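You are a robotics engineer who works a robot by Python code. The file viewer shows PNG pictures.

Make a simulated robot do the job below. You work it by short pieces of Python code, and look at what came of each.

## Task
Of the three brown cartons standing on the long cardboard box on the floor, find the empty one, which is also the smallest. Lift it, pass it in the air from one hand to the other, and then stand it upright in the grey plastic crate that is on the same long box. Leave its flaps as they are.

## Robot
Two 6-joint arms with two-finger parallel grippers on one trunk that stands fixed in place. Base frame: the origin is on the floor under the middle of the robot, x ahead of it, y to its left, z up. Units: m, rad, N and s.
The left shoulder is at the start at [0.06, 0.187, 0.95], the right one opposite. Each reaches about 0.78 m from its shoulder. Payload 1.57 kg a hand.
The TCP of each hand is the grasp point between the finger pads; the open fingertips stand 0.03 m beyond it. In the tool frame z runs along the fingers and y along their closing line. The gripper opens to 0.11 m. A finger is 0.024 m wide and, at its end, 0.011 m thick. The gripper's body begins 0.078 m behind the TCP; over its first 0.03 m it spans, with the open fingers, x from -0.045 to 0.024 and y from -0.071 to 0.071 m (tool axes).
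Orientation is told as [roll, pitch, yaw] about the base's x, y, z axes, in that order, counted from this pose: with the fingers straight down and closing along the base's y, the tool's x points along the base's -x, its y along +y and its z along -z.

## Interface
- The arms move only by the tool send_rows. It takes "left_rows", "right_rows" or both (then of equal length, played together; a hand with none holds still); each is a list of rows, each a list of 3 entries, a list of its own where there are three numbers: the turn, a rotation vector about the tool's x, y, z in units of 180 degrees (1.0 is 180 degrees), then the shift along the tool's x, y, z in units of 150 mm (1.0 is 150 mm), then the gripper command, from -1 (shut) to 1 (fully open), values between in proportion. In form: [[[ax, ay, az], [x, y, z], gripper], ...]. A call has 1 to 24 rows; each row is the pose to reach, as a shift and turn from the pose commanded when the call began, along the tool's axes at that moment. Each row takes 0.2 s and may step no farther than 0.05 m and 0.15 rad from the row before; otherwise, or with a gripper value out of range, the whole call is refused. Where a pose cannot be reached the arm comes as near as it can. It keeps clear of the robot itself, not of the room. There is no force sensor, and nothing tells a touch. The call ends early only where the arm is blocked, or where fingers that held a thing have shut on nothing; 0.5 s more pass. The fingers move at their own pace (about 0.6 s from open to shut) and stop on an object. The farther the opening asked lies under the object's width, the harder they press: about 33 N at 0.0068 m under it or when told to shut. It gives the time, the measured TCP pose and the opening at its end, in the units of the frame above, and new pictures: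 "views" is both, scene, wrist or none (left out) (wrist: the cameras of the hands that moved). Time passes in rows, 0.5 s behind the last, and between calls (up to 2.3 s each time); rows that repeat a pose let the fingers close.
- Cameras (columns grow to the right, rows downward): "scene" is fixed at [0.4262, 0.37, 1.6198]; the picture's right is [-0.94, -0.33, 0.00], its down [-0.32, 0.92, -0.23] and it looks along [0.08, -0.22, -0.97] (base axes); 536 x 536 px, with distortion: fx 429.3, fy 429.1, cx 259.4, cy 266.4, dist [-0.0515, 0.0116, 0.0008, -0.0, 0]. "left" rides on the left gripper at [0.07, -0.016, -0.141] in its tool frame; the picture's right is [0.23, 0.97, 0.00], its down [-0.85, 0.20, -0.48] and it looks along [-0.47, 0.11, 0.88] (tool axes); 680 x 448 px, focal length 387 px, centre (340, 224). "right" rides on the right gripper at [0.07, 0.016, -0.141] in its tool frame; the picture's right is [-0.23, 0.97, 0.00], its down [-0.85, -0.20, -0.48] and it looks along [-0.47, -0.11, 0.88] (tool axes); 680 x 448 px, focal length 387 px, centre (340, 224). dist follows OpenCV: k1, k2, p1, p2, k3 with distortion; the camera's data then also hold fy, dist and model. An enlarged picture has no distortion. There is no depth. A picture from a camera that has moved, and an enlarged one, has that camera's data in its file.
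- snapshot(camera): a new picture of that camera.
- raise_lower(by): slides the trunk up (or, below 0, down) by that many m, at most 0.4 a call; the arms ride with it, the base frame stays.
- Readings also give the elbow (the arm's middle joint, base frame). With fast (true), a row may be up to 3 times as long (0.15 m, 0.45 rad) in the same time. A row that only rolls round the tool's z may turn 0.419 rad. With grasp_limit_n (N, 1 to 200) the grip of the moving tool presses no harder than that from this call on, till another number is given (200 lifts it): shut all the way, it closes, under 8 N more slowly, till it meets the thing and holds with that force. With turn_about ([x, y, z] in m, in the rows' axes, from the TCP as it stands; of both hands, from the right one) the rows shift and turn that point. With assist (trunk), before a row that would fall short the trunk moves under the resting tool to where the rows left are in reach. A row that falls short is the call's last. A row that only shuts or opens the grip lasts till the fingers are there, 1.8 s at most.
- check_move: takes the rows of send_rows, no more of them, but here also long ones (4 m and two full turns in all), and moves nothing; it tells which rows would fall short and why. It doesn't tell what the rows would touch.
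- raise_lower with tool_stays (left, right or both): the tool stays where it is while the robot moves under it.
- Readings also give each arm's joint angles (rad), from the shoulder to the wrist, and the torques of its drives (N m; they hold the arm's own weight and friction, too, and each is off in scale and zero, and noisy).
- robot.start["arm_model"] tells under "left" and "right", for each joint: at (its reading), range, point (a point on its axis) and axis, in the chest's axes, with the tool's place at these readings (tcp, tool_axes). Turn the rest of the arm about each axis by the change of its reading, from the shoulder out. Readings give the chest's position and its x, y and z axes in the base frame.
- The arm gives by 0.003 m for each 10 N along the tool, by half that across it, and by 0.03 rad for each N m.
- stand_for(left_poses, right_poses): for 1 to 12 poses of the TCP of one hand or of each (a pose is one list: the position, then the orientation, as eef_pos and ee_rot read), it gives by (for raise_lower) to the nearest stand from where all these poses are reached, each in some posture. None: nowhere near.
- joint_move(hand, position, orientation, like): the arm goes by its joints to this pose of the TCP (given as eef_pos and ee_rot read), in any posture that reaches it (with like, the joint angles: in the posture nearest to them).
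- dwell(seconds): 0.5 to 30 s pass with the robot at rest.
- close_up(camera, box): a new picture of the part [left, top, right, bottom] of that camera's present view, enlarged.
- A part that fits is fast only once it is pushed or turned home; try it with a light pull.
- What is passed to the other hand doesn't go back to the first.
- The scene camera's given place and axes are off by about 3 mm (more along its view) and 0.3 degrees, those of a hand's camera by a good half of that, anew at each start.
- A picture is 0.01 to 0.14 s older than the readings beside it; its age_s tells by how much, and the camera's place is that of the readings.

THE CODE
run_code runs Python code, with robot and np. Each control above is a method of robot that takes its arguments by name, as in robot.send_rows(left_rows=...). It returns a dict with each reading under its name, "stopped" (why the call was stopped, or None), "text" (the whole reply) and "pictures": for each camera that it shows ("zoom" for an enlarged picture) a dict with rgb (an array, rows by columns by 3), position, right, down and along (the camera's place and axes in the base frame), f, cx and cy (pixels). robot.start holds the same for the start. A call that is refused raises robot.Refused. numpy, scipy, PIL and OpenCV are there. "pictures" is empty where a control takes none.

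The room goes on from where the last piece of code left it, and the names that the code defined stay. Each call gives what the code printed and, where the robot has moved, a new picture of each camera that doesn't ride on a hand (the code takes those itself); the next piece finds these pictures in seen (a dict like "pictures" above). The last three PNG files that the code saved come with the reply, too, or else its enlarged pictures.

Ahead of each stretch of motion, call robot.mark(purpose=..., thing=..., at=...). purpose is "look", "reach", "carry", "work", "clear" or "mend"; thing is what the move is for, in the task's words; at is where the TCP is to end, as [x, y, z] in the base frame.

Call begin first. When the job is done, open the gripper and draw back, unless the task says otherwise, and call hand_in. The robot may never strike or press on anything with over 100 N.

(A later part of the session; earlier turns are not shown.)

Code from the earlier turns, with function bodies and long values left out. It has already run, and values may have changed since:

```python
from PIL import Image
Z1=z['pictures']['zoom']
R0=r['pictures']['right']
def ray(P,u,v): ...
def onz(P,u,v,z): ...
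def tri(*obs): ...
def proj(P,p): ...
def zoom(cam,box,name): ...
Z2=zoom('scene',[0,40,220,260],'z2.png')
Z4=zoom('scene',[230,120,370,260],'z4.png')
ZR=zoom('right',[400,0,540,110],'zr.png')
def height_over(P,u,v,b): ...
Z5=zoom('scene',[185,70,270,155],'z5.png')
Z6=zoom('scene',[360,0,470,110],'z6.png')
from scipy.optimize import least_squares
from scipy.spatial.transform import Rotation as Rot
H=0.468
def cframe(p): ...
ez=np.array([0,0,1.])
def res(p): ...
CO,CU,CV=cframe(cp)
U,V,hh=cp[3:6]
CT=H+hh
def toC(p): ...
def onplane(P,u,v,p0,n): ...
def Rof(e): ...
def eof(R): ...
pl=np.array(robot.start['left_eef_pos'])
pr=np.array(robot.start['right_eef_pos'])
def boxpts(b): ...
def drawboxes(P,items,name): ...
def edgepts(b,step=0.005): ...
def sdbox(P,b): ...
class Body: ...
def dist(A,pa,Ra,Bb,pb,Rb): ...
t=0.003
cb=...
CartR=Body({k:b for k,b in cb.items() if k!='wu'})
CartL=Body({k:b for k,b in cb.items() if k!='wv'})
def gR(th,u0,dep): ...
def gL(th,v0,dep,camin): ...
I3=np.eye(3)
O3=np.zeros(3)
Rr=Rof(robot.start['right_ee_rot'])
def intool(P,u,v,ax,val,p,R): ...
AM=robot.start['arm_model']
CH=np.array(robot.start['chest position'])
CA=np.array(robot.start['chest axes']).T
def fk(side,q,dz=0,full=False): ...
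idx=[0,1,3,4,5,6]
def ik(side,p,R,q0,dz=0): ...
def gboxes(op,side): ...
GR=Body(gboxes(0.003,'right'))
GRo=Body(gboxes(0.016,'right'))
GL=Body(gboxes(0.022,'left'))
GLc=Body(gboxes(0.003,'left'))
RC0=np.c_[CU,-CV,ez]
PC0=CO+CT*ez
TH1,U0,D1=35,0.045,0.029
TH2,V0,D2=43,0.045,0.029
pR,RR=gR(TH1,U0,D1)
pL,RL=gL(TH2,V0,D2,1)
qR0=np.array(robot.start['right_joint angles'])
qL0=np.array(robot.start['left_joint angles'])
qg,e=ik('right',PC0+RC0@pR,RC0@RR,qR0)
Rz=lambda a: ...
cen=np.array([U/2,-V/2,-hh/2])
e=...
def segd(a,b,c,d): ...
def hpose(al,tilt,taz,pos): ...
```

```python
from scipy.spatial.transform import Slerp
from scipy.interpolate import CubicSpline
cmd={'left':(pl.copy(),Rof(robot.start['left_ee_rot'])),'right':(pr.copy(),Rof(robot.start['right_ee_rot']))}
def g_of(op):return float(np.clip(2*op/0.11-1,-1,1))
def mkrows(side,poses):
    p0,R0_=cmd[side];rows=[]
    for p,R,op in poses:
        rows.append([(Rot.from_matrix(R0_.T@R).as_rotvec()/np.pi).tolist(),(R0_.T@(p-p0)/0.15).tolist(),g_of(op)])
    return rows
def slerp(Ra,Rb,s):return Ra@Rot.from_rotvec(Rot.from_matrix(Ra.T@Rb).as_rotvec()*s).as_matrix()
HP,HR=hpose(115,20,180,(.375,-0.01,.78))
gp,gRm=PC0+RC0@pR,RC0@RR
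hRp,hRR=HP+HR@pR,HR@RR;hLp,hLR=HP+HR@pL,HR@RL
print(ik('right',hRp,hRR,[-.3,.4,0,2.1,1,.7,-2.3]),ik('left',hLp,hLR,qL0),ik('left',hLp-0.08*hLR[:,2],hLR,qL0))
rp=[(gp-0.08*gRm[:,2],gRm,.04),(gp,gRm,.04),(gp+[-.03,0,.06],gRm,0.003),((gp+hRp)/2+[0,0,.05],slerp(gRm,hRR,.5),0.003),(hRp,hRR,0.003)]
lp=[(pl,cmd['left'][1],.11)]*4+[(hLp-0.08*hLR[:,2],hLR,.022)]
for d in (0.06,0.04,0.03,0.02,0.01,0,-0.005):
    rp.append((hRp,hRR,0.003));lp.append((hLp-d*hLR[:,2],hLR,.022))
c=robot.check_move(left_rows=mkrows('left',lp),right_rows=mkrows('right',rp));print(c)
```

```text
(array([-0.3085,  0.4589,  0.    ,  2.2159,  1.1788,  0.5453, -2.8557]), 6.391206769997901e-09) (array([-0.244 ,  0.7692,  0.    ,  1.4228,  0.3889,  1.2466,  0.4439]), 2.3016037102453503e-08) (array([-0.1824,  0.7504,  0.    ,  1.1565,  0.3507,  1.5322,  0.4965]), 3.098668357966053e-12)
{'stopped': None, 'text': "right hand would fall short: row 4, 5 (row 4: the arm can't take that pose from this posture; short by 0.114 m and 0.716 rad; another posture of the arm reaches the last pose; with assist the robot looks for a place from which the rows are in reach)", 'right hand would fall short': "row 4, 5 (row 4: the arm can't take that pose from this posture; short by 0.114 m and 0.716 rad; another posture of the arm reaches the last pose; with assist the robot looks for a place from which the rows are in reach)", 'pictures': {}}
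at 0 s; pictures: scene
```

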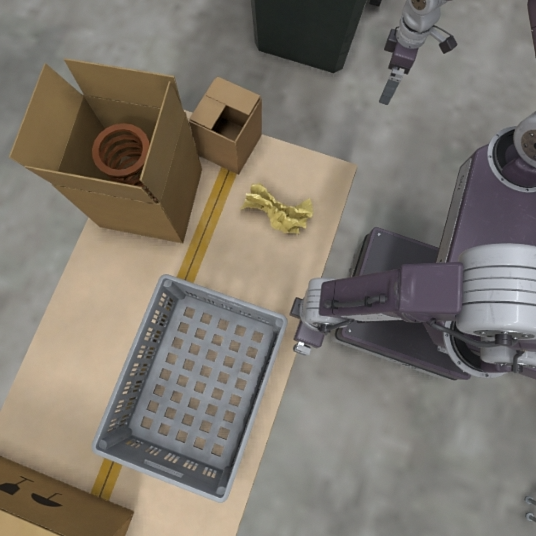

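```python
def trace(side,poses,q0,show=True,dz=0):
    q=np.array(q0);out=[]
    for p,R,*_ in poses:
        q,e=ik(side,p,R,q,dz);out.append(q)
        if show:print(p.round(3),q.round(2),round(e,4))
    return np.array(out)
a,b=rp[2],rp[3]
_=trace('right',[(a[0]+(b[0]-a[0])*s,slerp(a[1],b[1],s)) for s in np.linspace(0,1,8)],qg)
HP,HR=hpose(108,12,180,(.35,-0.005,.78))
hRp,hRR=HP+HR@pR,HR@RR;hLp,hLR=HP+HR@pL,HR@RL
qh,_=ik('right',hRp,hRR,[-.3,.4,0,2.1,1,.7,-2.3]);print(qh,ik('left',hLp,hLR,qL0),ik('left',hLp-0.08*hLR[:,2],hLR,qL0))
ql,_=ik('right',gp+[-.02,0,.05],gRm,qg)
path=[]
for s in np.linspace(0,1,10):
    P,R=fk('right',ql+(qh-ql)*s);Rc=R@RR.T;Pc=P-Rc@pR
    cs=boxpts([(0,U),(-V,0),(-hh,0)])@Rc.T+Pc
    print(P.round(3),'tilt',round(np.degrees(np.arccos(Rc[2,2])),1),'yaw',round(np.degrees(np.arctan2(Rc[1,0],Rc[0,0]))),cs.min(0).round(3),cs.max(0).round(3));path.append((P,R,.003))
rp=[(gp-0.08*gRm[:,2],gRm,.04),(gp,gRm,.04)]+path
lp=[(pl,cmd['left'][1],.11)]*(len(rp)-1)+[(hLp-0.08*hLR[:,2],hLR,.022)]
for d in (0.06,0.04,0.02,0.01,0,-0.005,-0.02,-0.04,-0.06):
    rp.append((hRp,hRR,0.003));lp.append((hLp-d*hLR[:,2],hLR,.022))
c=robot.check_move(left_rows=mkrows('left',lp),right_rows=mkrows('right',rp));print(len(rp),c['text'])
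```

```text
[ 0.678 -0.134  0.71 ] [-0.15  1.11  0.    1.16 -0.53  0.32  0.74] 0.0
[ 0.657 -0.122  0.718] [-0.15  1.02  0.    1.36 -0.58  0.18  0.66] 0.0
[ 0.636 -0.11   0.725] [-0.14  0.94  0.    1.51 -0.48  0.06  0.43] 0.0
[ 0.616 -0.098  0.733] [-0.14  0.87  0.    1.64 -1.21 -0.05  1.02] 0.0
[ 0.595 -0.087  0.74 ] [-0.13  0.81  0.    1.74 -1.1  -0.13  0.76] 0.0
[ 0.574 -0.075  0.748] [-0.13  0.76  0.    1.83 -1.17 -0.2   0.68] 0.0
[ 0.554 -0.063  0.755] [-0.12  0.71  0.    1.89 -1.28 -0.27  0.64] 0.0
[ 0.533 -0.051  0.763] [-0.12  0.66  0.    1.95 -1.4  -0.32  0.62] 0.0
[-0.3178  0.4454  0.      2.245   1.1787  0.5965 -2.681 ] (array([-0.2753,  0.868 ,  0.    ,  1.2969,  0.3437,  1.4318,  0.437 ]), 2.7022737227898813e-12) (array([-0.2219,  0.9247,  0.    ,  0.9015,  0.3233,  1.7679,  0.5013]), 1.0949510768688124e-11)
code11:18: RuntimeWarning: invalid value encountered in arccos
  print(P.round(3),'tilt',round(np.degrees(np.arccos(Rc[2,2])),1),'yaw',round(np.degrees(np.arctan2(Rc[1,0],Rc[0,0]))),cs.min(0).round(3),cs.max(0).round(3));path.append((P,R,.003))
[ 0.688 -0.134  0.7  ] tilt nan yaw -8 [ 0.625 -0.287  0.518] [ 0.778 -0.126  0.7  ]
[ 0.651 -0.115  0.698] tilt 7.8 yaw 4 [ 0.588 -0.275  0.507] [ 0.754 -0.107  0.713]
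[ 0.612 -0.095  0.699] tilt 13.9 yaw 17 [ 0.538 -0.272  0.502] [ 0.742 -0.068  0.722]
[ 0.571 -0.074  0.702] tilt 17.8 yaw 31 [ 0.497 -0.257  0.502] [ 0.721 -0.028  0.727]
[ 0.529 -0.053  0.709] tilt 19.3 yaw 45 [ 0.463 -0.23   0.507] [0.692 0.009 0.73 ]
[ 0.487 -0.032  0.719] tilt 18.5 yaw 60 [ 0.437 -0.19   0.517] [0.653 0.044 0.734]
[ 0.446 -0.012  0.732] tilt 15.6 yaw 74 [ 0.417 -0.139  0.53 ] [0.607 0.073 0.743]
[0.407 0.007 0.746] tilt 11.4 yaw 86 [ 0.402 -0.081  0.55 ] [0.555 0.096 0.756]
[0.371 0.024 0.762] tilt 8.5 yaw 97 [ 0.357 -0.04   0.571] [0.535 0.133 0.779]
[0.338 0.038 0.778] tilt 12.0 yaw 108 [ 0.309 -0.005  0.594] [0.521 0.168 0.808]
21 every row is in reach
at 0 s; pictures: scene
```

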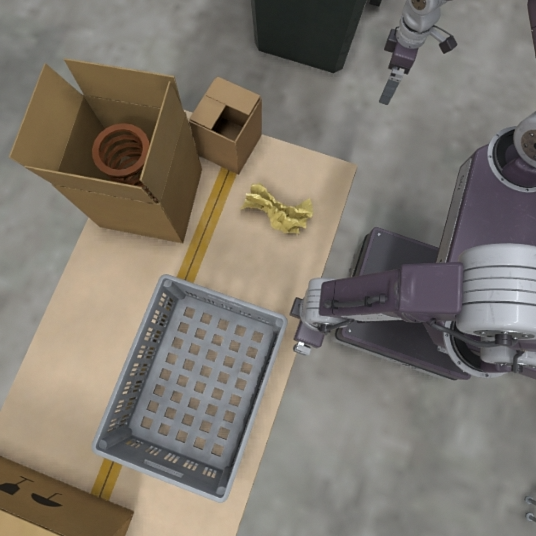

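```python
def ease(n,ramp=0.3):
    tt=np.linspace(0,1,400);v=np.clip(np.minimum(tt,1-tt)/ramp,0,1);v=0.5-0.5*np.cos(np.pi*v)+0.08
    s=np.cumsum(v);s=(s-s[0])/(s[-1]-s[0]);return np.interp(np.arange(1,n+1)/n,tt,s)
def bez(P,s):
    P=[np.array(x,float) for x in P]
    while len(P)>1:P=[a+(b-a)*s for a,b in zip(P[:-1],P[1:])]
    return P[0]
def sample(fn,n=None,vp=0.046,vr=0.135,ramp=0.3):
    ss=np.linspace(0,1,121);ps=[fn(s) for s in ss]
    c=[0]
    for a,b in zip(ps[:-1],ps[1:]):c.append(c[-1]+max(np.linalg.norm(a[0]-b[0])/vp,Rot.from_matrix(a[1].T@b[1]).magnitude()/vr,1e-9))
    c=np.array(c)
    if n is None:
        n=2
        while np.diff(np.r_[0,ease(n,ramp)]).max()*c[-1]>1:n+=1
    return [fn(s) for s in np.interp(ease(n,ramp)*c[-1],c,ss)]
last=robot.start
def go(left=None,right=None,**kw):
    global last
    a={}
    if left is not None:a['left_rows']=mkrows('left',left)
    if right is not None:a['right_rows']=mkrows('right',right)
    r=robot.send_rows(**a,**kw);last=r
    for s,ps in (('left',left),('right',right)):
        if ps is not None:
            cmd[s]=(ps[-1][0].copy(),ps[-1][1].copy())
            print(s,'err',(np.array(r[s+'_eef_pos'])-cmd[s][0]).round(4),Rot.from_matrix(Rof(r[s+'_ee_rot'])@cmd[s][1].T).as_rotvec().round(4))
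    print(r['text']);return r
def meas(s):return np.array(last[s+'_eef_pos']),Rof(last[s+'_ee_rot'])
p0,Ra=cmd['right'];pre=gp-0.07*gRm[:,2]
fn=lambda s:(bez([p0,gp-0.14*gRm[:,2],pre],s),slerp(Ra,gRm,s),0.11+(0.036-0.11)*s)
ps=sample(fn);print(len(ps));Q=trace('right',ps,qR0)
c=robot.check_move(right_rows=mkrows('right',ps));print(c['text'])
if c['text'].startswith('every') and Q[:,5].min()>0.15:
    robot.mark(purpose='reach',thing='the empty brown carton',at=gp.round(4).tolist())
    r=go(right=ps,views='wrist');R1=r['pictures']['right'];Image.fromarray(R1['rgb']).save('r1.png')
    drawboxes(R1,[(PC0,RC0,cb,(0,255,0))],'r1o.png')
    Z8=zoom('scene',[180,70,300,190],'z8.png')
```

```text
14
[ 0.351 -0.386  0.722] [ 0.6   0.62  0.    1.97 -0.    0.54 -0.6 ] 0.0
[ 0.362 -0.376  0.724] [ 0.56  0.62  0.    1.97  0.01  0.54 -0.57] 0.0
[ 0.383 -0.356  0.727] [ 0.49  0.62  0.    1.95  0.03  0.54 -0.51] 0.0
[ 0.412 -0.329  0.73 ] [ 0.4   0.63  0.    1.92  0.04  0.53 -0.42] 0.0
[ 0.443 -0.3    0.734] [ 0.3   0.64  0.    1.87  0.05  0.52 -0.32] 0.0
[ 0.475 -0.271  0.737] [ 0.21  0.67  0.    1.8   0.04  0.52 -0.21] 0.0
[ 0.507 -0.243  0.739] [ 0.13  0.71  0.    1.71  0.02  0.52 -0.1 ] 0.0
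[ 0.539 -0.215  0.74 ] [ 0.05  0.76  0.    1.62 -0.02  0.51  0.02] 0.0
[ 0.572 -0.188  0.74 ] [-0.01  0.82  0.    1.5  -0.07  0.5   0.14] 0.0
[ 0.606 -0.161  0.736] [-0.08  0.9   0.    1.38 -0.15  0.48  0.28] 0.0
[ 0.638 -0.14   0.728] [-0.13  0.99  0.    1.28 -0.27  0.43  0.45] 0.0
[ 0.659 -0.13   0.717] [-0.15  1.05  0.    1.23 -0.43  0.35  0.64] 0.0
[ 0.666 -0.128  0.71 ] [-0.16  1.08  0.    1.23 -0.57  0.3   0.79] 0.0
[ 0.668 -0.128  0.708] [-0.16  1.09  0.    1.23 -0.63  0.29  0.85] 0.0
every row is in reach
right err [-0.0007  0.0012  0.0032] [0.0002 0.0018 0.0025]
time_s: 4.1
left_eef_pos: [0.3619, 0.2506, 0.7434]
left_ee_rot: [-0.001, 0.001, -0.001]
left_opening: 0.1101
left_joint angles: [0.204, 0.459, 0.0, 2.18, -0.002, 0.503, -0.202]
left_joint torques: [0.59, -10.74, 0.49, -3.6, 0.1, 0.09, -0.04]
left_elbow: [0.2133, 0.2169, 1.1911]
right_eef_pos: [0.6672, -0.1272, 0.7109]
right_ee_rot: [0.0, -0.609, -0.129]
right_opening: 0.0351
right_joint angles: [-0.164, 1.072, 0.0, 1.248, -0.632, 0.284, 0.855]
right_joint torques: [0.64, -15.27, 0.15, -4.87, -0.24, -0.63, -0.02]
right_elbow: [0.3223, -0.148, 1.0572]
right joints allow a turn about the tool's z of: [2.094, -3.84]
trunk travel left (down, up): [-0.478, 0.512]
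chest position: [0.0019, -0.0001, 0.9484]
chest axes: [[1.0, 0.0, -0.0018], [0.0, 1.0, -0.0004], [0.0018, 0.0004, 1.0]]
at 4 s; pictures: scene, r1.png, r1o.png, z8.png
```

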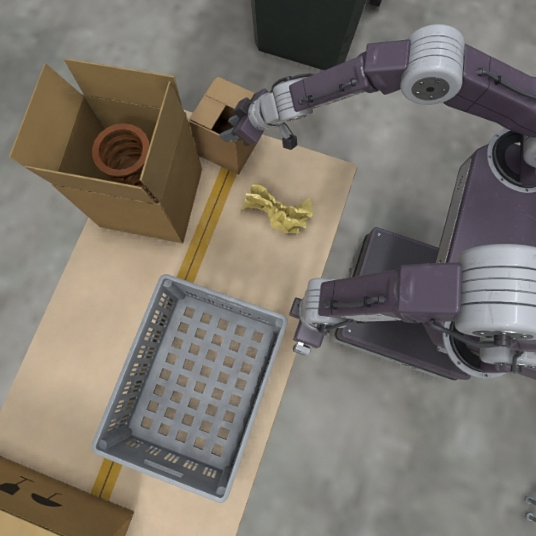

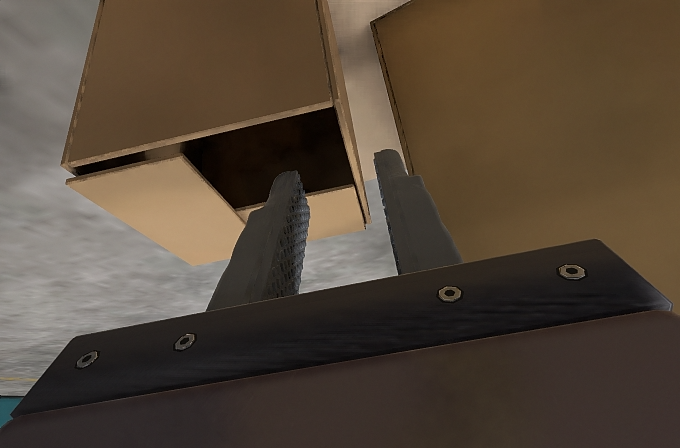

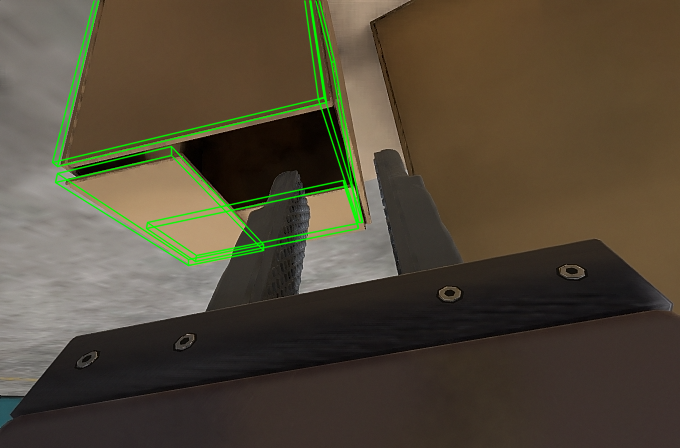

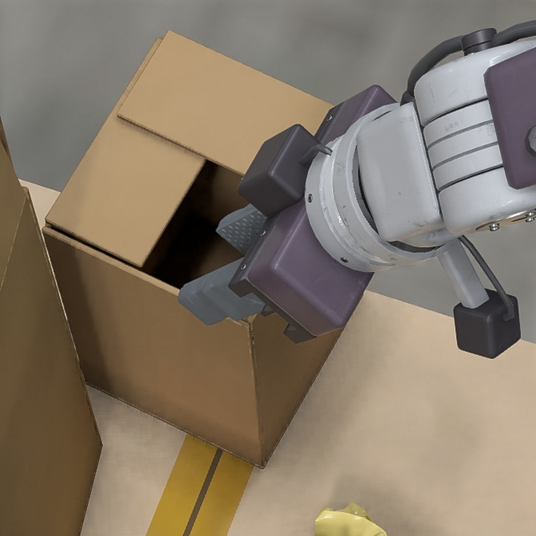

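```python
s_=robot.snapshot(camera='right');print(s_['text']);R2=s_['pictures']['right'];print(R1['position'],R2['position'],R1['age_s'])
ZC=zoom('right',[40,60,400,297],'zc.png')
ZD=zoom('right',[255,85,445,245],'zd.png')
ZE=zoom('right',[45,120,205,225],'ze.png')
print({k:v for k,v in ZD.items() if k!='rgb'})
```

```text
taken
[ 0.5319 -0.0939  0.7862] [ 0.5319 -0.0939  0.7862] 0.039
{'position': array([ 0.5319, -0.0939,  0.7862]), 'right': array([0.3093, 0.9421, 0.1296]), 'down': array([ 0.3977, -0.252 ,  0.8822]), 'along': array([ 0.8638, -0.2213, -0.4526]), 'f': 1083.3, 'cx': 312.0, 'cy': 389.2, 'age_s': 0.039}
at 4 s; pictures: zc.png, zd.png, ze.png
```

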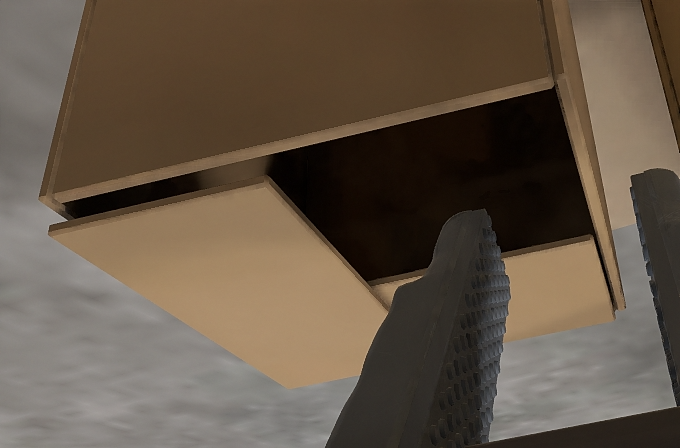

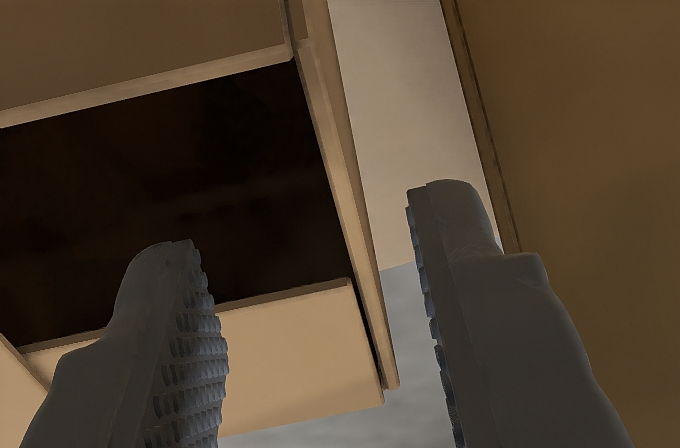

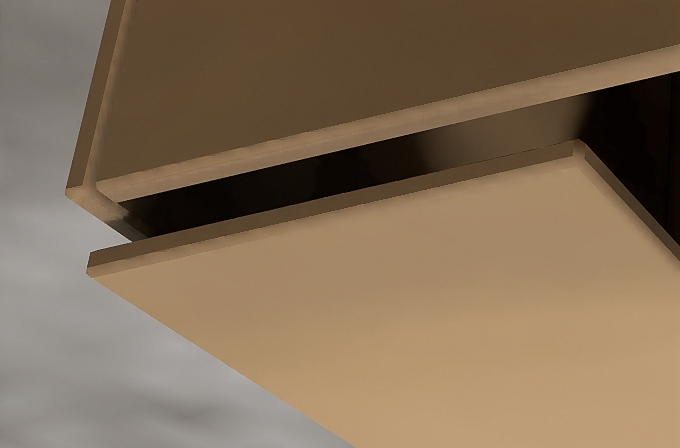

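```python
def adj(P,d):
    M=np.c_[P['right'],P['down'],P['along']];M2=M@Rot.from_rotvec(d[3:6]).as_matrix()
    Q=dict(P);Q['position']=np.array(P['position'])+M@d[:3];Q['right'],Q['down'],Q['along']=M2.T;return Q
pm,Rm=meas('right')
def res2(x):
    ds,dr=x[:6],x[6:12];P=x[12:15];R=Rz(np.degrees(x[15]));U_,V_,h_=x[16:19];F=x[19:34].reshape(5,3);g=x[34:]
    r=list(ds[:3]/[.003,.003,.005])+list(ds[3:]/.005)+list(dr[:3]/.0017)+list(dr[3:]/.003)
    def o(Pc,d,p,px,sg):r.extend((proj(adj(Pc,d),p)-px)/sg)
    W=lambda a:P+R@np.array(a,float)
    for Pc,px,a in [(Z1,(307,489),(0,0,-h_)),(Z1,(408,314),(0,-V_,-h_)),(Z1,(131,405),(U_,0,-h_)),(Z5,(321,458),(0,0,0)),(Z5,(482,181),(0,-V_,0)),(Z5,(29,322),(U_,0,0)),(Z5,(192,53),(U_,-V_,0)),
        (Z5,(400,284),F[0]),(Z5,(471,165),F[1]),(Z5,(207,43),F[2]),(Z5,(168,371),F[3]),(Z5,(34,308),F[4])]:o(Pc,ds,W(a),px,1.5)
    for Pc,px,a in [(ZD,(310,38),(0,0,0)),(ZD,(399,387),(U_,0,0)),(ZE,(66,194),(0,-V_,0)),(ZE,(581,154),F[0]),(ZE,(87,273),F[1]),(ZC,(289,389),F[2]),(ZD,(352,284),F[3]),(ZD,(384,404),F[4])]:o(Pc,dr,W(a),px,2)
    T=lambda a:pm+Rm@np.array(a,float)
    o(ZD,dr,T((g[0],-g[1],g[2])),(190,239),3);o(ZD,dr,T((g[0],g[1],g[2])),(407,190),3)
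    o(R2,dr,T((g[3],-g[4],g[5])),(74,337),2);o(R2,dr,T((g[3],g[4],g[5])),(599,238),2)
    r+=list((g-[.011,.018,.029,.022,.056,-.078])/[.001,.001,.001,.002,.003,.001])
    o(Z8,ds,T((-.012,.024,.03)),(177,296),6);o(Z8,ds,T((.012,.026,.03)),(206,326),6)
    return np.array(r)
x0=np.r_[np.zeros(12),PC0,-0.13,U,V,hh,.005,-.08,.009,.005,-.144,.006,.131,-.146,.005,.072,-.005,.004,.135,-.005,.004,.011,.018,.029,.022,.056,-.078]
s2=least_squares(res2,x0,x_scale=0.003);x=s2.x
print(x[:6],x[6:12],'\npose',x[12:16],'size',x[16:19],'\n',x[19:34].reshape(5,3),x[34:]);print(s2.fun.round(1));print('bottom',x[14]-x[18])
```

```text
[-0.0008  0.0012  0.0023 -0.0015 -0.0004 -0.001 ] [ 0.0005  0.0007 -0.0001 -0.002   0.0008  0.0014] 
pose [ 0.6621 -0.1186  0.6567 -0.1309] size [0.1341 0.1416 0.1805] 
 [[ 0.0054 -0.0799  0.0071]
 [ 0.004  -0.1407  0.0089]
 [ 0.1275 -0.1423  0.0084]
 [ 0.0718 -0.0046  0.0031]
 [ 0.1337 -0.0051  0.0038]] [ 0.0112  0.0184  0.029   0.0218  0.0555 -0.0782]
[-0.3  0.4  0.5 -0.3 -0.1 -0.2  0.3  0.4 -0.1 -0.7  0.3  0.5  1.6 -0.4
 -0.8  0.8 -0.1 -0.7 -0.2  0.4 -1.  -0.4 -0.3  0.5  1.3 -0.9 -0.2  0.2
 -0.   0.  -0.2  0.2 -0.1  0.7  0.  -0.2 -0.4 -0.1  0.8  0.6  0.1 -0.3
 -0.1  0.1 -0.   0.  -0.3  0.1 -0.4  0.4  0.1 -0.1  0.  -0.  -0.1  0.2
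  0.2 -0.3  0.2  0.1  0.2  0.4  0.  -0.1 -0.2 -0.2  0.3 -0.8  0.8 -0.7]
bottom 0.4761253008979226
at 4 s; pictures: none, as the robot has not moved
```

```python
DS,DR=x[:6].copy(),x[6:12].copy()
print('box corner',tri((adj(Z4,DS),484,177),(adj(ZR,DR),329,259)))
print('fk',fk('right',last['right_joint angles'])[0])
PC0=x[12:15].copy();RC0=Rz(np.degrees(x[15]));U,V,hh=x[16:19];FL=x[19:34].reshape(5,3).copy()
cb={'wu':[(0,U),(-t,0),(-hh,0)],'wv':[(0,t),(-V,0),(-hh,0)],'low':[(0.0718,U),(-V+.004,-.0045),(0.0,0.004)],'top':[(.0045,U-.005),(-V,-.0799),(0.004,0.008)]}
CartR=Body({k:b for k,b in cb.items() if k!='wu'});CartL=Body({k:b for k,b in cb.items() if k!='wv'})
pR,RR=gR(35,0.046,0.029)
gp,gRm=PC0+RC0@pR,RC0@RR
err=pm-cmd['right'][0];tgt=gp-0.6*err
p0,Ra=cmd['right']
fn=lambda s:(bez([p0,tgt-0.04*gRm[:,2],tgt],s),slerp(Ra,gRm,s),0.036-0.008*s)
ps=sample(fn,n=6)
G36=Body(gboxes(0.034,'right'));CA_=Body(cb)
for p,R,o in ps:print(p,dist(G36,p+0.6*err,R,CA_,PC0,RC0))
robot.mark(purpose='reach',thing='the empty brown carton',at=gp.round(4).tolist())
r=go(right=ps+[(ps[-1][0],ps[-1][1],0.0)],views='wrist');R3=r['pictures']['right'];Image.fromarray(R3['rgb']).save('r3.png')
Z9=zoom('scene',[180,70,300,190],'z9.png')
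```

```text
box corner (array([ 0.3479, -0.2644,  0.465 ]), [0.0002, 0.0002])
fk [ 0.6656 -0.1268  0.7116]
[ 0.6706 -0.1277  0.7045] (0.0207, 'tipp', 'wu')
[ 0.6791 -0.1262  0.6941] (0.0146, 'tipp', 'wu')
[ 0.6883 -0.1256  0.6821] (0.0142, 'tipp', 'wu')
[ 0.6973 -0.1258  0.6699] (0.0098, 'tipm', 'low')
[ 0.7051 -0.1265  0.6589] (0.0091, 'tipm', 'low')
[ 0.7074 -0.1268  0.6555] (0.0091, 'tipm', 'low')
right err [-0.0007 -0.001   0.0021] [-0.0014  0.0021 -0.0002]
time_s: 6.2
left_eef_pos: [0.3618, 0.2506, 0.7434]
left_ee_rot: [-0.001, 0.001, -0.001]
left_opening: 0.1101
left_joint angles: [0.204, 0.459, 0.0, 2.18, -0.002, 0.503, -0.202]
left_joint torques: [0.54, -10.5, 0.27, -3.88, 0.05, 0.06, 0.0]
left_elbow: [0.2133, 0.2169, 1.1911]
right_eef_pos: [0.7067, -0.1278, 0.6576]
right_ee_rot: [-0.002, -0.609, -0.13]
right_opening: 0.0037
right_joint angles: [-0.154, 1.381, 0.0, 0.785, -0.414, 0.417, 0.618]
right_joint torques: [-0.06, -15.74, 0.07, -5.66, -0.35, -0.69, -0.05]
right_elbow: [0.3433, -0.1447, 0.9725]
right joints allow a turn about the tool's z of: [2.269, -3.665]
trunk travel left (down, up): [-0.478, 0.512]
chest position: [0.0019, -0.0001, 0.9484]
chest axes: [[1.0, 0.0, -0.0018], [0.0, 1.0, -0.0004], [0.0018, 0.0004, 1.0]]
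at 6 s; pictures: scene, r3.png, z9.png
```

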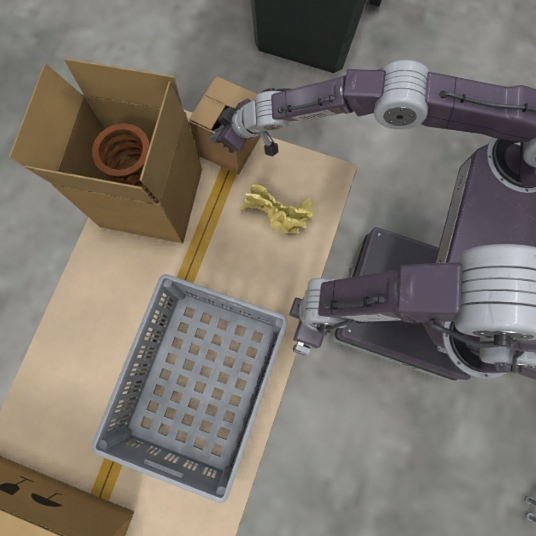

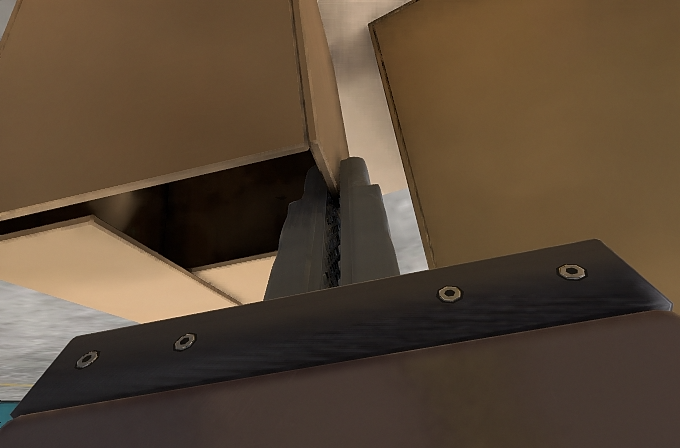

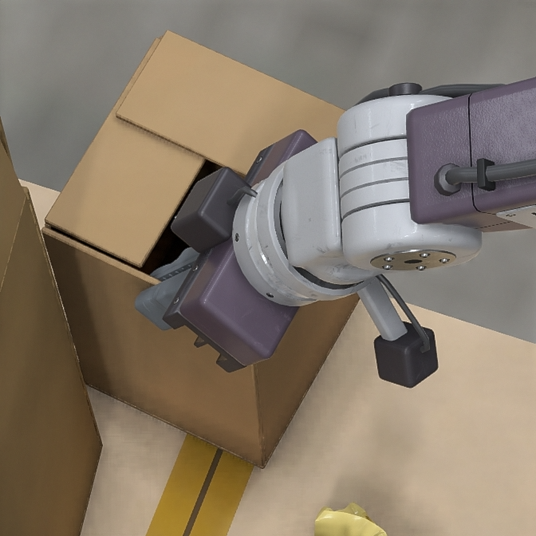

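```python
ZF=zoom('right',[60,110,400,334],'zf.png')
drawboxes(adj(ZF,DR),[(PC0,RC0,cb,(0,255,0))],'zfo.png')
pm,Rm=meas('right')
print('tcp in carton',RC0.T@(pm-PC0))
drawboxes(adj(Z9,DS),[(PC0,RC0,cb,(0,255,0)),(pm,Rm,gboxes(0.0037,'right'),(255,255,0))],'z9o.png')
```

```text
tcp in carton [ 0.0454 -0.0033  0.0009]
at 6 s; pictures: zf.png, zfo.png, z9o.png
```

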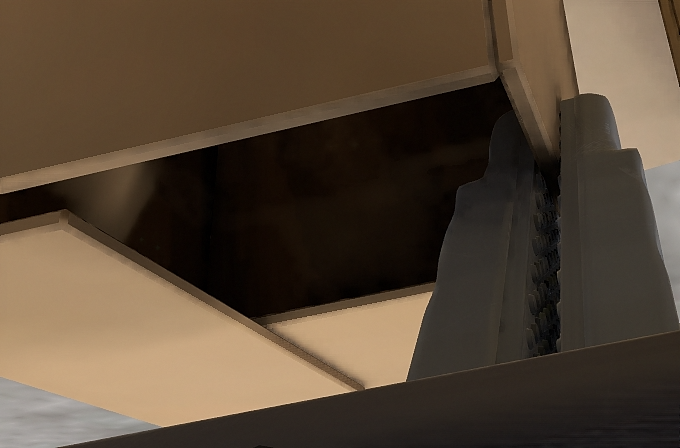

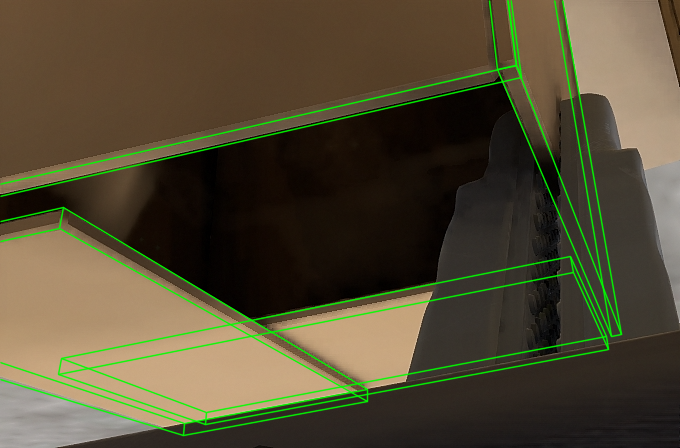

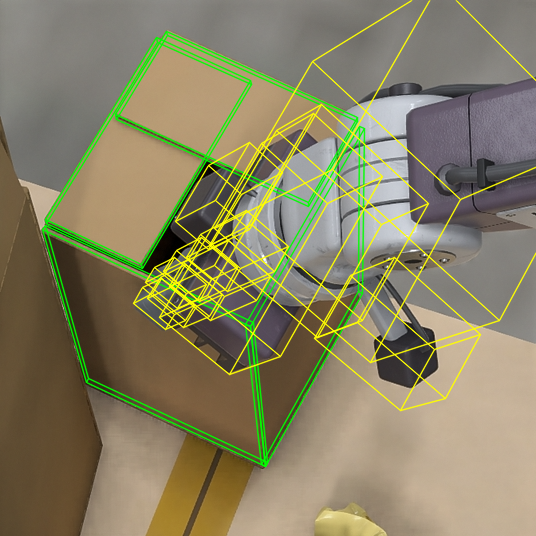

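```python
pR_=np.array([0.0454,-0.0015,0.0009]);RR_=RR.copy()
def cart_of(P,R,pg,Rg):Rc=R@Rg.T;return P-Rc@pg,Rc
HP,HR=hpose(108,12,180,(.345,-0.005,.81))
hRp,hRR=HP+HR@pR_,HR@RR_;hLp,hLR=HP+HR@pL,HR@RL
qs,_=ik('right',*cmd['right'],last['right_joint angles']);qh,_=ik('right',hRp,hRR,qh);print(qh)
BigP=np.array([0.7406,0.125,0.47]);BigR=Rz(8.1);Big=Body({'b':[(0,0.244),(-0.227,0),(0,0.30)],'f':[(-0.005,0.30),(-0.245,0.015),(0.30,0.42)]})
cbox=[(0,U),(-V,0),(-hh,0.008)];CBx=Body({'c':cbox});cpts=boxpts(cbox);cep=edgepts(cbox,0.02)
ss=np.linspace(0,1,21)[1:-1]
def qpath(x):return [qs]+[np.insert(v,2,0) for v in x.reshape(-1,6)]+[qh]
def cost(x):
    C=qpath(x);r=[]
    for s in ss:
        q=bez(C,s);P,R=fk('right',q);Pc,Rc=cart_of(P,R,pR_,RR_)
        r+=list((Rc[:2,2]-HR[:2,2]*s*s)*(1.0+6*np.exp(-s*8)))
        zb=(cpts@Rc.T+Pc)[:,2].min()
        r.append(30*min(0,zb-min(0.476+0.45*s,0.59)))
        r.append(4*min(0,q[5]-0.33))
        r.append(10*max(0,P[2]-0.83))
        r.append(40*min(0,sdbox((cep@Rc.T+Pc-BigP)@BigR,[(0,0.244),(-0.227,0),(0,0.42)]).min()-0.04-0.05*s))
        r+=list((P-cmd['right'][0])[:2]*25*np.exp(-s*18))
    r+=list(0.35*np.diff(np.array(C),2,axis=0).ravel())
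    return np.array(r)
xi=np.array([(qs+(qh-qs)*k/5)[idx] for k in range(1,5)]).ravel()
so=least_squares(cost,xi,max_nfev=25);Cq=qpath(so.x)
fnR=lambda s:(*fk('right',bez(Cq,s)),0.0)
psR=sample(fnR,n=24,ramp=0.2)
p0,Ra=cmd['left'];preL=hLp-0.075*hLR[:,2]
fnL=lambda s:(bez([p0,p0+[0.01,0.0,0.17],preL+[0.02,0.08,0.04],preL],s),slerp(Ra,hLR,s),0.11+(0.026-0.11)*s)
nL=15;psL=[(p0,Ra,0.11)]*(24-nL)+sample(fnL,n=nL)
QL=trace('left',psL,qL0,False);QR=trace('right',psR,qs,False)
prev=cmd['right']
for a,b,ql_,qr_ in zip(psR,psL,QL,QR):
    Pc,Rc=cart_of(a[0],a[1],pR_,RR_);G=Body(gboxes(b[2],'left'))
    ja=fk('right',qr_,full=True)[2];jb=fk('left',ql_,full=True)[2]
    print(a[0].round(3),'st %.3f %.3f'%(np.linalg.norm(a[0]-prev[0]),Rot.from_matrix(a[1].T@prev[1]).magnitude()),'tilt %.0f'%np.degrees(np.arccos(min(1,Rc[2,2]))),'zb %.3f'%(cpts@Rc.T+Pc)[:,2].min(),qr_[4:].round(2),'big',dist(CBx,Pc,Rc,Big,BigP,BigR)[0],'L-c',dist(G,b[0],b[1],CBx,Pc,Rc)[0],'L-R',dist(G,b[0],b[1],GR,a[0],a[1])[0],'arm %.2f'%segd(ja[3],ja[5],jb[3],jb[5]),ql_[3:6].round(2));prev=a
print(robot.check_move(left_rows=mkrows('left',psL),right_rows=mkrows('right',psR))['text'])
```

```text
[-0.3266  0.3424  0.      2.2445  1.0527  0.6383 -2.5171]
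[ 0.708 -0.128  0.659] st 0.004 0.008 tilt 0 zb 0.478 [-0.38  0.42  0.58] big 0.0347 L-c 0.4237 L-R 0.2705 arm 0.39 [2.18 0.   0.5 ]
[ 0.708 -0.132  0.67 ] st 0.011 0.021 tilt 0 zb 0.488 [-0.34  0.41  0.51] big 0.037 L-c 0.426 L-R 0.2787 arm 0.39 [2.18 0.   0.5 ]
[ 0.708 -0.14   0.69 ] st 0.022 0.042 tilt 0 zb 0.508 [-0.25  0.4   0.37] big 0.042 L-c 0.4298 L-R 0.294 arm 0.40 [2.18 0.   0.5 ]
[ 0.703 -0.151  0.719] st 0.032 0.062 tilt 0 zb 0.537 [-0.1   0.38  0.15] big 0.049 L-c 0.4351 L-R 0.3133 arm 0.41 [2.18 0.   0.5 ]
[ 0.691 -0.162  0.752] st 0.037 0.076 tilt 0 zb 0.570 [ 0.09  0.36 -0.12] big 0.0377 L-c 0.4375 L-R 0.3363 arm 0.42 [2.18 0.   0.5 ]
[ 0.671 -0.169  0.783] st 0.037 0.088 tilt 1 zb 0.600 [ 0.31  0.35 -0.44] big 0.0369 L-c 0.4342 L-R 0.3573 arm 0.42 [2.18 0.   0.5 ]
[ 0.643 -0.167  0.806] st 0.037 0.106 tilt 1 zb 0.624 [ 0.54  0.35 -0.77] big 0.0472 L-c 0.4209 L-R 0.36 arm 0.42 [2.18 0.   0.5 ]
[ 0.616 -0.155  0.82 ] st 0.033 0.110 tilt 2 zb 0.637 [ 0.71  0.37 -1.04] big 0.0669 L-c 0.4012 L-R 0.3453 arm 0.42 [2.18 0.   0.5 ]
[ 0.591 -0.138  0.826] st 0.031 0.110 tilt 2 zb 0.644 [ 0.84  0.39 -1.26] big 0.0769 L-c 0.3795 L-R 0.3261 arm 0.42 [2.18 0.   0.5 ]
[ 0.569 -0.119  0.83 ] st 0.030 0.110 tilt 3 zb 0.647 [ 0.94  0.41 -1.43] big 0.0763 L-c 0.3532 L-R 0.3035 arm 0.41 [2.17 0.   0.52]
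[ 0.547 -0.099  0.831] st 0.029 0.110 tilt 3 zb 0.649 [ 1.01  0.44 -1.59] big 0.0681 L-c 0.3208 L-R 0.2815 arm 0.41 [2.15 0.   0.58]
[ 0.527 -0.08   0.832] st 0.028 0.110 tilt 4 zb 0.649 [ 1.06  0.46 -1.72] big 0.0729 L-c 0.2827 L-R 0.2564 arm 0.40 [2.1  0.01 0.68]
[ 0.507 -0.062  0.831] st 0.027 0.110 tilt 5 zb 0.649 [ 1.09  0.48 -1.83] big 0.0826 L-c 0.2407 L-R 0.2321 arm 0.39 [2.02 0.01 0.83]
[ 0.488 -0.045  0.83 ] st 0.026 0.110 tilt 6 zb 0.648 [ 1.12  0.51 -1.94] big 0.0942 L-c 0.1962 L-R 0.2103 arm 0.38 [1.9  0.02 1.  ]
[ 0.468 -0.029  0.828] st 0.025 0.110 tilt 7 zb 0.647 [ 1.13  0.53 -2.03] big 0.1079 L-c 0.1502 L-R 0.1808 arm 0.37 [1.77 0.04 1.16]
[ 0.448 -0.015  0.826] st 0.025 0.110 tilt 7 zb 0.646 [ 1.13  0.55 -2.12] big 0.1237 L-c 0.104 L-R 0.1445 arm 0.36 [1.63 0.06 1.31]
[ 0.428 -0.002  0.823] st 0.024 0.110 tilt 8 zb 0.643 [ 1.13  0.57 -2.2 ] big 0.1419 L-c 0.0592 L-R 0.1142 arm 0.34 [1.49 0.09 1.44]
[0.408 0.01  0.821] st 0.023 0.110 tilt 9 zb 0.640 [ 1.12  0.58 -2.27] big 0.1623 L-c 0.0427 L-R 0.09 arm 0.32 [1.34 0.13 1.56]
[0.388 0.02  0.818] st 0.023 0.110 tilt 10 zb 0.636 [ 1.11  0.6  -2.34] big 0.1851 L-c 0.0421 L-R 0.0621 arm 0.30 [1.2  0.17 1.66]
[0.368 0.028 0.814] st 0.022 0.108 tilt 11 zb 0.632 [ 1.09  0.61 -2.41] big 0.2102 L-c 0.0367 L-R 0.0339 arm 0.28 [1.07 0.22 1.73]
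[0.351 0.034 0.812] st 0.018 0.091 tilt 11 zb 0.629 [ 1.08  0.63 -2.46] big 0.223 L-c 0.0291 L-R 0.0206 arm 0.26 [0.97 0.27 1.79]
[0.34  0.037 0.81 ] st 0.012 0.061 tilt 12 zb 0.626 [ 1.06  0.63 -2.49] big 0.2306 L-c 0.0225 L-R 0.0152 arm 0.24 [0.92 0.3  1.81]
[0.335 0.038 0.809] st 0.006 0.030 tilt 12 zb 0.625 [ 1.06  0.64 -2.51] big 0.2347 L-c 0.0188 L-R 0.0126 arm 0.23 [0.91 0.32 1.81]
[0.332 0.039 0.808] st 0.002 0.011 tilt 12 zb 0.625 [ 1.05  0.64 -2.52] big 0.2362 L-c 0.0175 L-R 0.0129 arm 0.23 [0.91 0.33 1.81]
every row is in reach
at 6 s; pictures: scene
```

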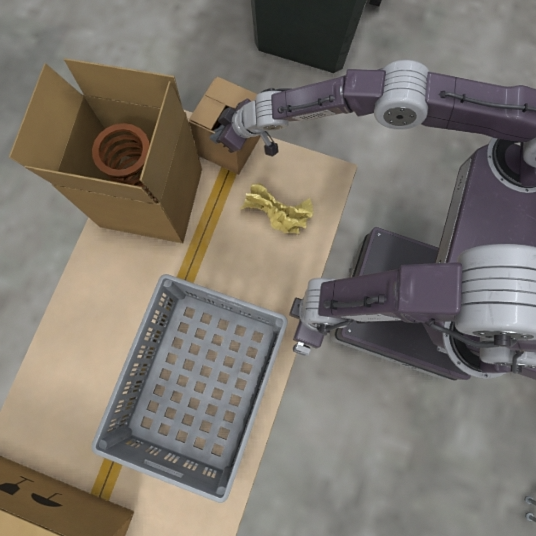

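```python
preL=hLp-0.08*hLR[:,2]-0.012*HR[:,1]
fnL=lambda s:(bez([p0,p0+[0.0,0.0,0.17],preL+[0.015,0.08,0.04],preL],s),slerp(Ra,hLR,s),0.11+(0.026-0.11)*s)
nL=16;psL=[(p0,Ra,0.11)]*(24-nL)+sample(fnL,n=nL)
mc=9
for a,b in zip(psR,psL):
    Pc,Rc=cart_of(a[0],a[1],pR_,RR_);G=Body(gboxes(b[2],'left'));mc=min(mc,dist(G,b[0],b[1],CBx,Pc,Rc)[0],dist(G,b[0],b[1],GR,a[0],a[1])[0])
print(mc,trace('left',psL,qL0,False)[-1])
c=robot.check_move(left_rows=mkrows('left',psL),right_rows=mkrows('right',psR))['text'];print(c)
if c.startswith('every') and mc>0.018:
    robot.mark(purpose='carry',thing='the empty brown carton, lifted to the other hand',at=hRp.round(4).tolist())
    r=go(left=psL,right=psR,views='wrist')
    L4=r['pictures']['left'];R4=r['pictures']['right']
    Image.fromarray(L4['rgb']).save('l4.png');Image.fromarray(R4['rgb']).save('r4.png')
    Pc,Rc=cart_of(*meas('right'),pR_,RR_)
    drawboxes(L4,[(Pc,Rc,cb,(0,255,0))],'l4o.png')
```

```text
0.0211 [-0.212   0.9486  0.      0.726   0.3325  1.9145  0.5424]
every row is in reach
left err [-0.0022 -0.     -0.0009] [ 0.0025 -0.0011 -0.0005]
right err [-0.0025  0.0007  0.0011] [-0.0015 -0.     -0.0005]
time_s: 12.3
left_eef_pos: [0.4344, 0.0311, 0.8891]
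left_ee_rot: [-0.073, 0.548, 0.269]
left_opening: 0.026
left_joint angles: [-0.213, 0.923, 0.0, 0.775, 0.326, 1.888, 0.536]
left_joint torques: [0.75, -17.49, 0.54, -4.93, 0.4, 0.73, -0.06]
left_elbow: [0.3031, 0.1326, 1.0969]
right_eef_pos: [0.33, 0.0393, 0.8094]
right_ee_rot: [-0.231, -0.532, 2.01]
right_opening: 0.0037
right_joint angles: [-0.337, 0.328, 0.0, 2.253, 1.052, 0.634, -2.505]
right_joint torques: [0.45, -8.45, 0.19, -4.19, 0.43, 0.36, -0.09]
right_elbow: [0.1775, -0.1467, 1.2089]
left joints allow a turn about the tool's z of: [3.491, -2.443]
right joints allow a turn about the tool's z of: [5.411, -0.524]
trunk travel left (down, up): [-0.478, 0.512]
chest position: [0.0017, -0.0005, 0.9484]
chest axes: [[1.0, 0.0, -0.0016], [0.0, 1.0, 0.0], [0.0016, 0.0, 1.0]]
at 12 s; pictures: scene, l4.png, r4.png, l4o.png
```

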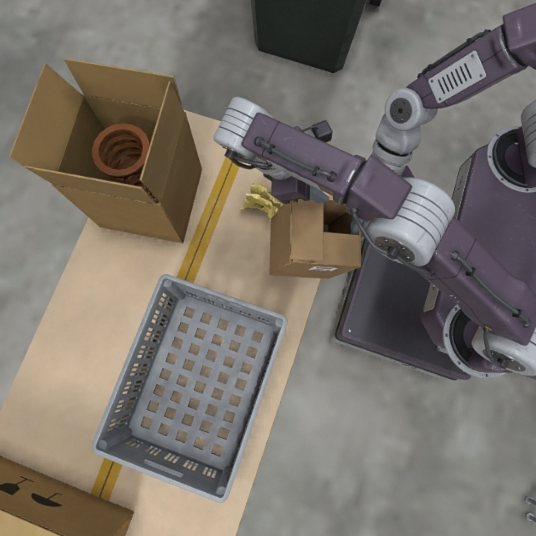

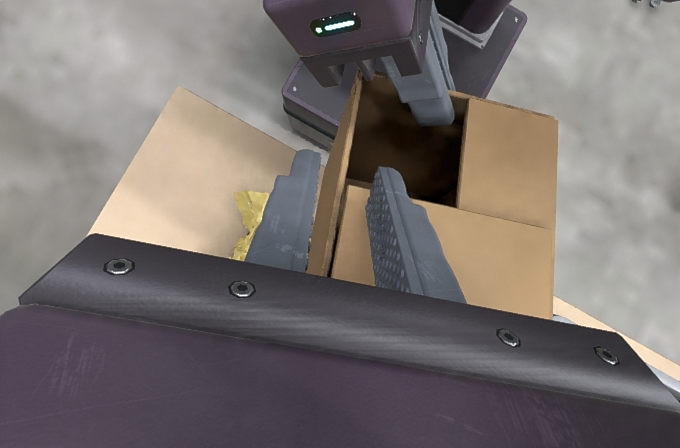

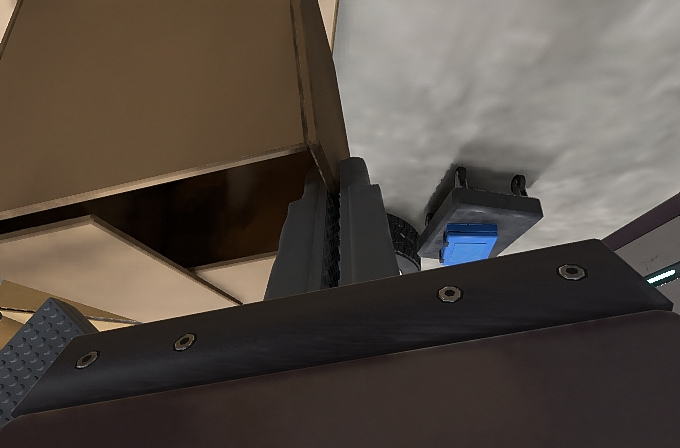

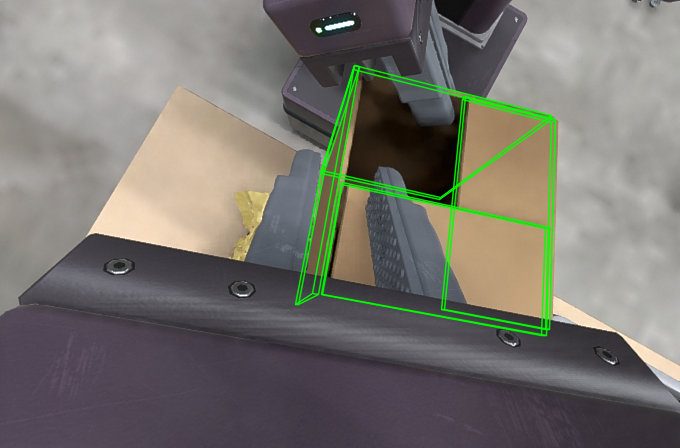

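```python
ZG=zoom('left',[270,50,580,290],'zg.png')
ZH=zoom('left',[280,55,480,215],'zh.png')
ZI=zoom('right',[0,200,280,430],'zi.png')
```

```text
at 12 s; pictures: zg.png, zh.png, zi.png
```

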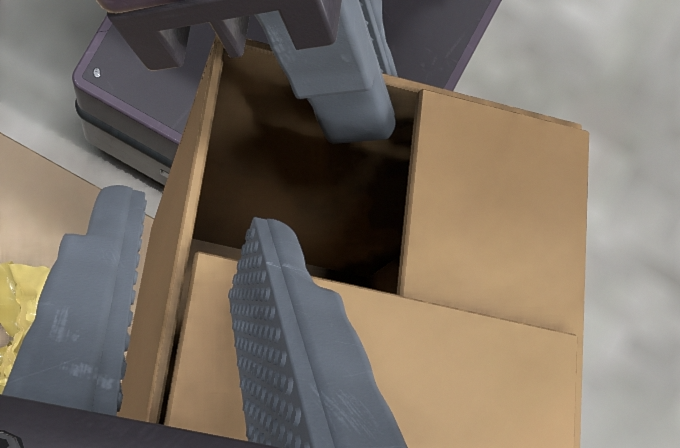

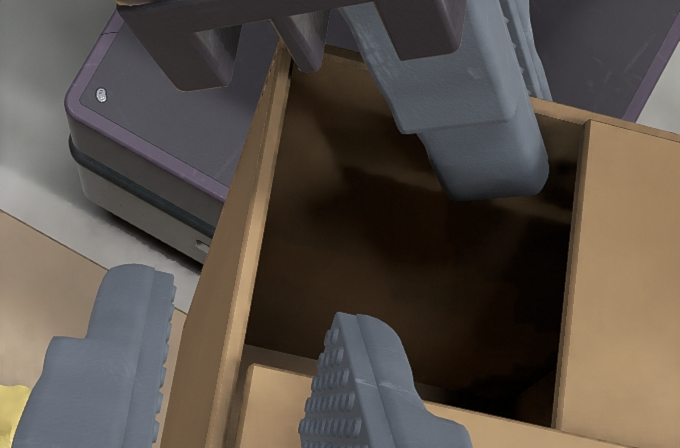

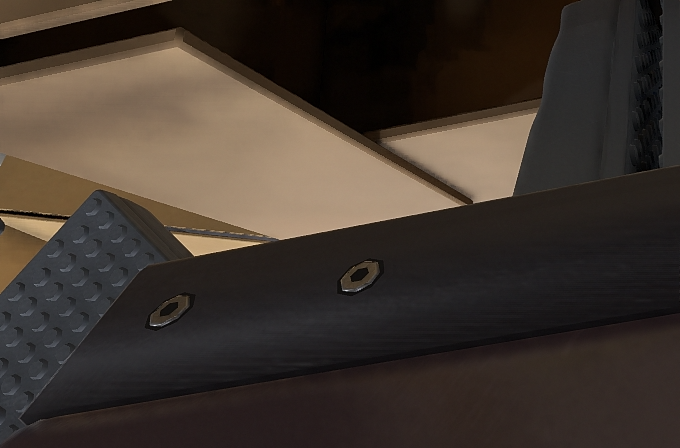

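```python
plm,Rlm=meas('left');prm,Rrm=meas('right');Pc,Rc=cart_of(prm,Rrm,pR_,RR_)
def lineres(P,a,b,px):
    A,B_=proj(P,a),proj(P,b);d=(B_-A)/np.linalg.norm(B_-A);q=np.array(px)-A;return d[0]*q[1]-d[1]*q[0]
def res3(x):
    dl=x[:6];dp=x[6:9];dR=Rot.from_rotvec(Rc@x[9:12]).as_matrix();g=x[12:]
    P2=Pc+Rc@dp;R2_=dR@Rc
    r=list(dl[:3]/.0017)+list(dl[3:]/.003)+list(dp/.004)+list(x[9:12]/.008)
    W=lambda a:P2+R2_@np.array(a,float);T=lambda a:plm+Rlm@np.array(a,float)
    def o(Pp,p,px,sg):r.extend((proj(adj(Pp,dl),p)-px)/sg)
    o(ZH,W(FL[3]),(591,121),3);o(ZG,W(FL[4]),(589,131),3);o(ZH,W(FL[0]),(251,364),3);o(ZG,W((.129,-.0805,.0071)),(576,335),4)
    for px in [(280,45),(222,447)]:r.append(lineres(adj(ZH,dl),W((0,0,0)),W((0,-.1,0)),px)/2.5)
    for px in [(290,66),(244,345)]:r.append(lineres(adj(ZH,dl),W((t,0,0)),W((t,-.1,0)),px)/2.5)
    o(ZH,T((g[0],-g[1],g[2])),(174,272),3);o(ZH,T((g[0],g[1],g[2])),(337,312),3)
    o(L4,T((g[3],-g[4],g[5])),(92,234),2);o(L4,T((g[3],g[4],g[5])),(620,334),2)
    r+=list((g-[.0112,.0138,.029,.0218,.0555,-.0782])/[.0006,.0006,.0006,.001,.001,.001])
    # left fingertip seen by the right camera (which rides with the carton)
    q=T((-.011,.0138,.029));q=Pc+Rc@(R2_.T@(q-P2));r.extend((proj(adj(ZI,DR),q)-(97,189))/6)
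    return np.array(r)
s3=least_squares(res3,np.r_[np.zeros(12),.0112,.0138,.029,.0218,.0555,-.0782],x_scale=0.003);x=s3.x
print(x[:6],'dp',x[6:9],'dr',x[9:12],x[12:]);print(s3.fun.round(1))
DL=x[:6].copy();P2=Pc+Rc@x[6:9];Rc2=Rot.from_rotvec(Rc@x[9:12]).as_matrix()@Rc
print('left tcp in carton',Rc2.T@(plm-P2))
rp2,rR2=P2+Rc2@pR_,Rc2@RR_
drawboxes(adj(ZG,DL),[(P2,Rc2,cb,(0,255,0)),(rp2,rR2,gboxes(.0037,'right'),(255,255,0))],'zgo.png')
GL=Body(gboxes(0.02,'left'))
for th2 in (40,43):
  for v0 in (0.043,0.045,0.047):
    pL,RL=gL(th2,v0,0.03,1);print(th2,v0,dist(GL,pL,RL,GR,pR_,RR_),dist(GL,pL,RL,CartL,O3,I3))
pL,RL=gL(43,0.044,0.03,1);tp,tR=P2+Rc2@pL,Rc2@RL
print(robot.check_move(left_rows=mkrows('left',[(tp-d*tR[:,2],tR,.02) for d in (.05,.03,.02,.01,0,-.005,-.02,-.04,-.06)]))['text'])
```

```text
[-0.0021  0.0012 -0.0011 -0.0013 -0.0005  0.0011] dp [ 0.0016 -0.0029 -0.0003] dr [0.0014 0.0005 0.0096] [ 0.0111  0.0138  0.029   0.0217  0.0554 -0.0785]
[-1.2  0.7 -0.6 -0.4 -0.2  0.4  0.4 -0.7 -0.1  0.2  0.1  1.2 -0.4  0.1
  0.3  0.   2.2  0.9  1.1 -0.1  0.2 -3.7  0.3  0.3  0.3  0.6  0.5 -0.5
 -0.2  0.1 -0.1 -0.2 -0.2  0.1  0.  -0.1 -0.1 -0.3 -1.4 -0.3]
left tcp in carton [-0.0018 -0.1088  0.0576]
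40 0.043 (0.0023, 'cam', 'wrist') (0.0084, 'carp', 'top')
40 0.045 (0.0042, 'cam', 'wrist') (0.007, 'carp', 'top')
40 0.047 (0.0061, 'cam', 'wrist') (0.006, 'carp', 'top')
43 0.043 (0.0088, 'carm', 'body') (0.0068, 'carp', 'top')
43 0.045 (0.0102, 'carm', 'body') (0.0054, 'carp', 'top')
43 0.047 (0.0117, 'carm', 'body') (0.0043, 'carp', 'top')
every row is in reach
at 12 s; pictures: scene, zgo.png
```

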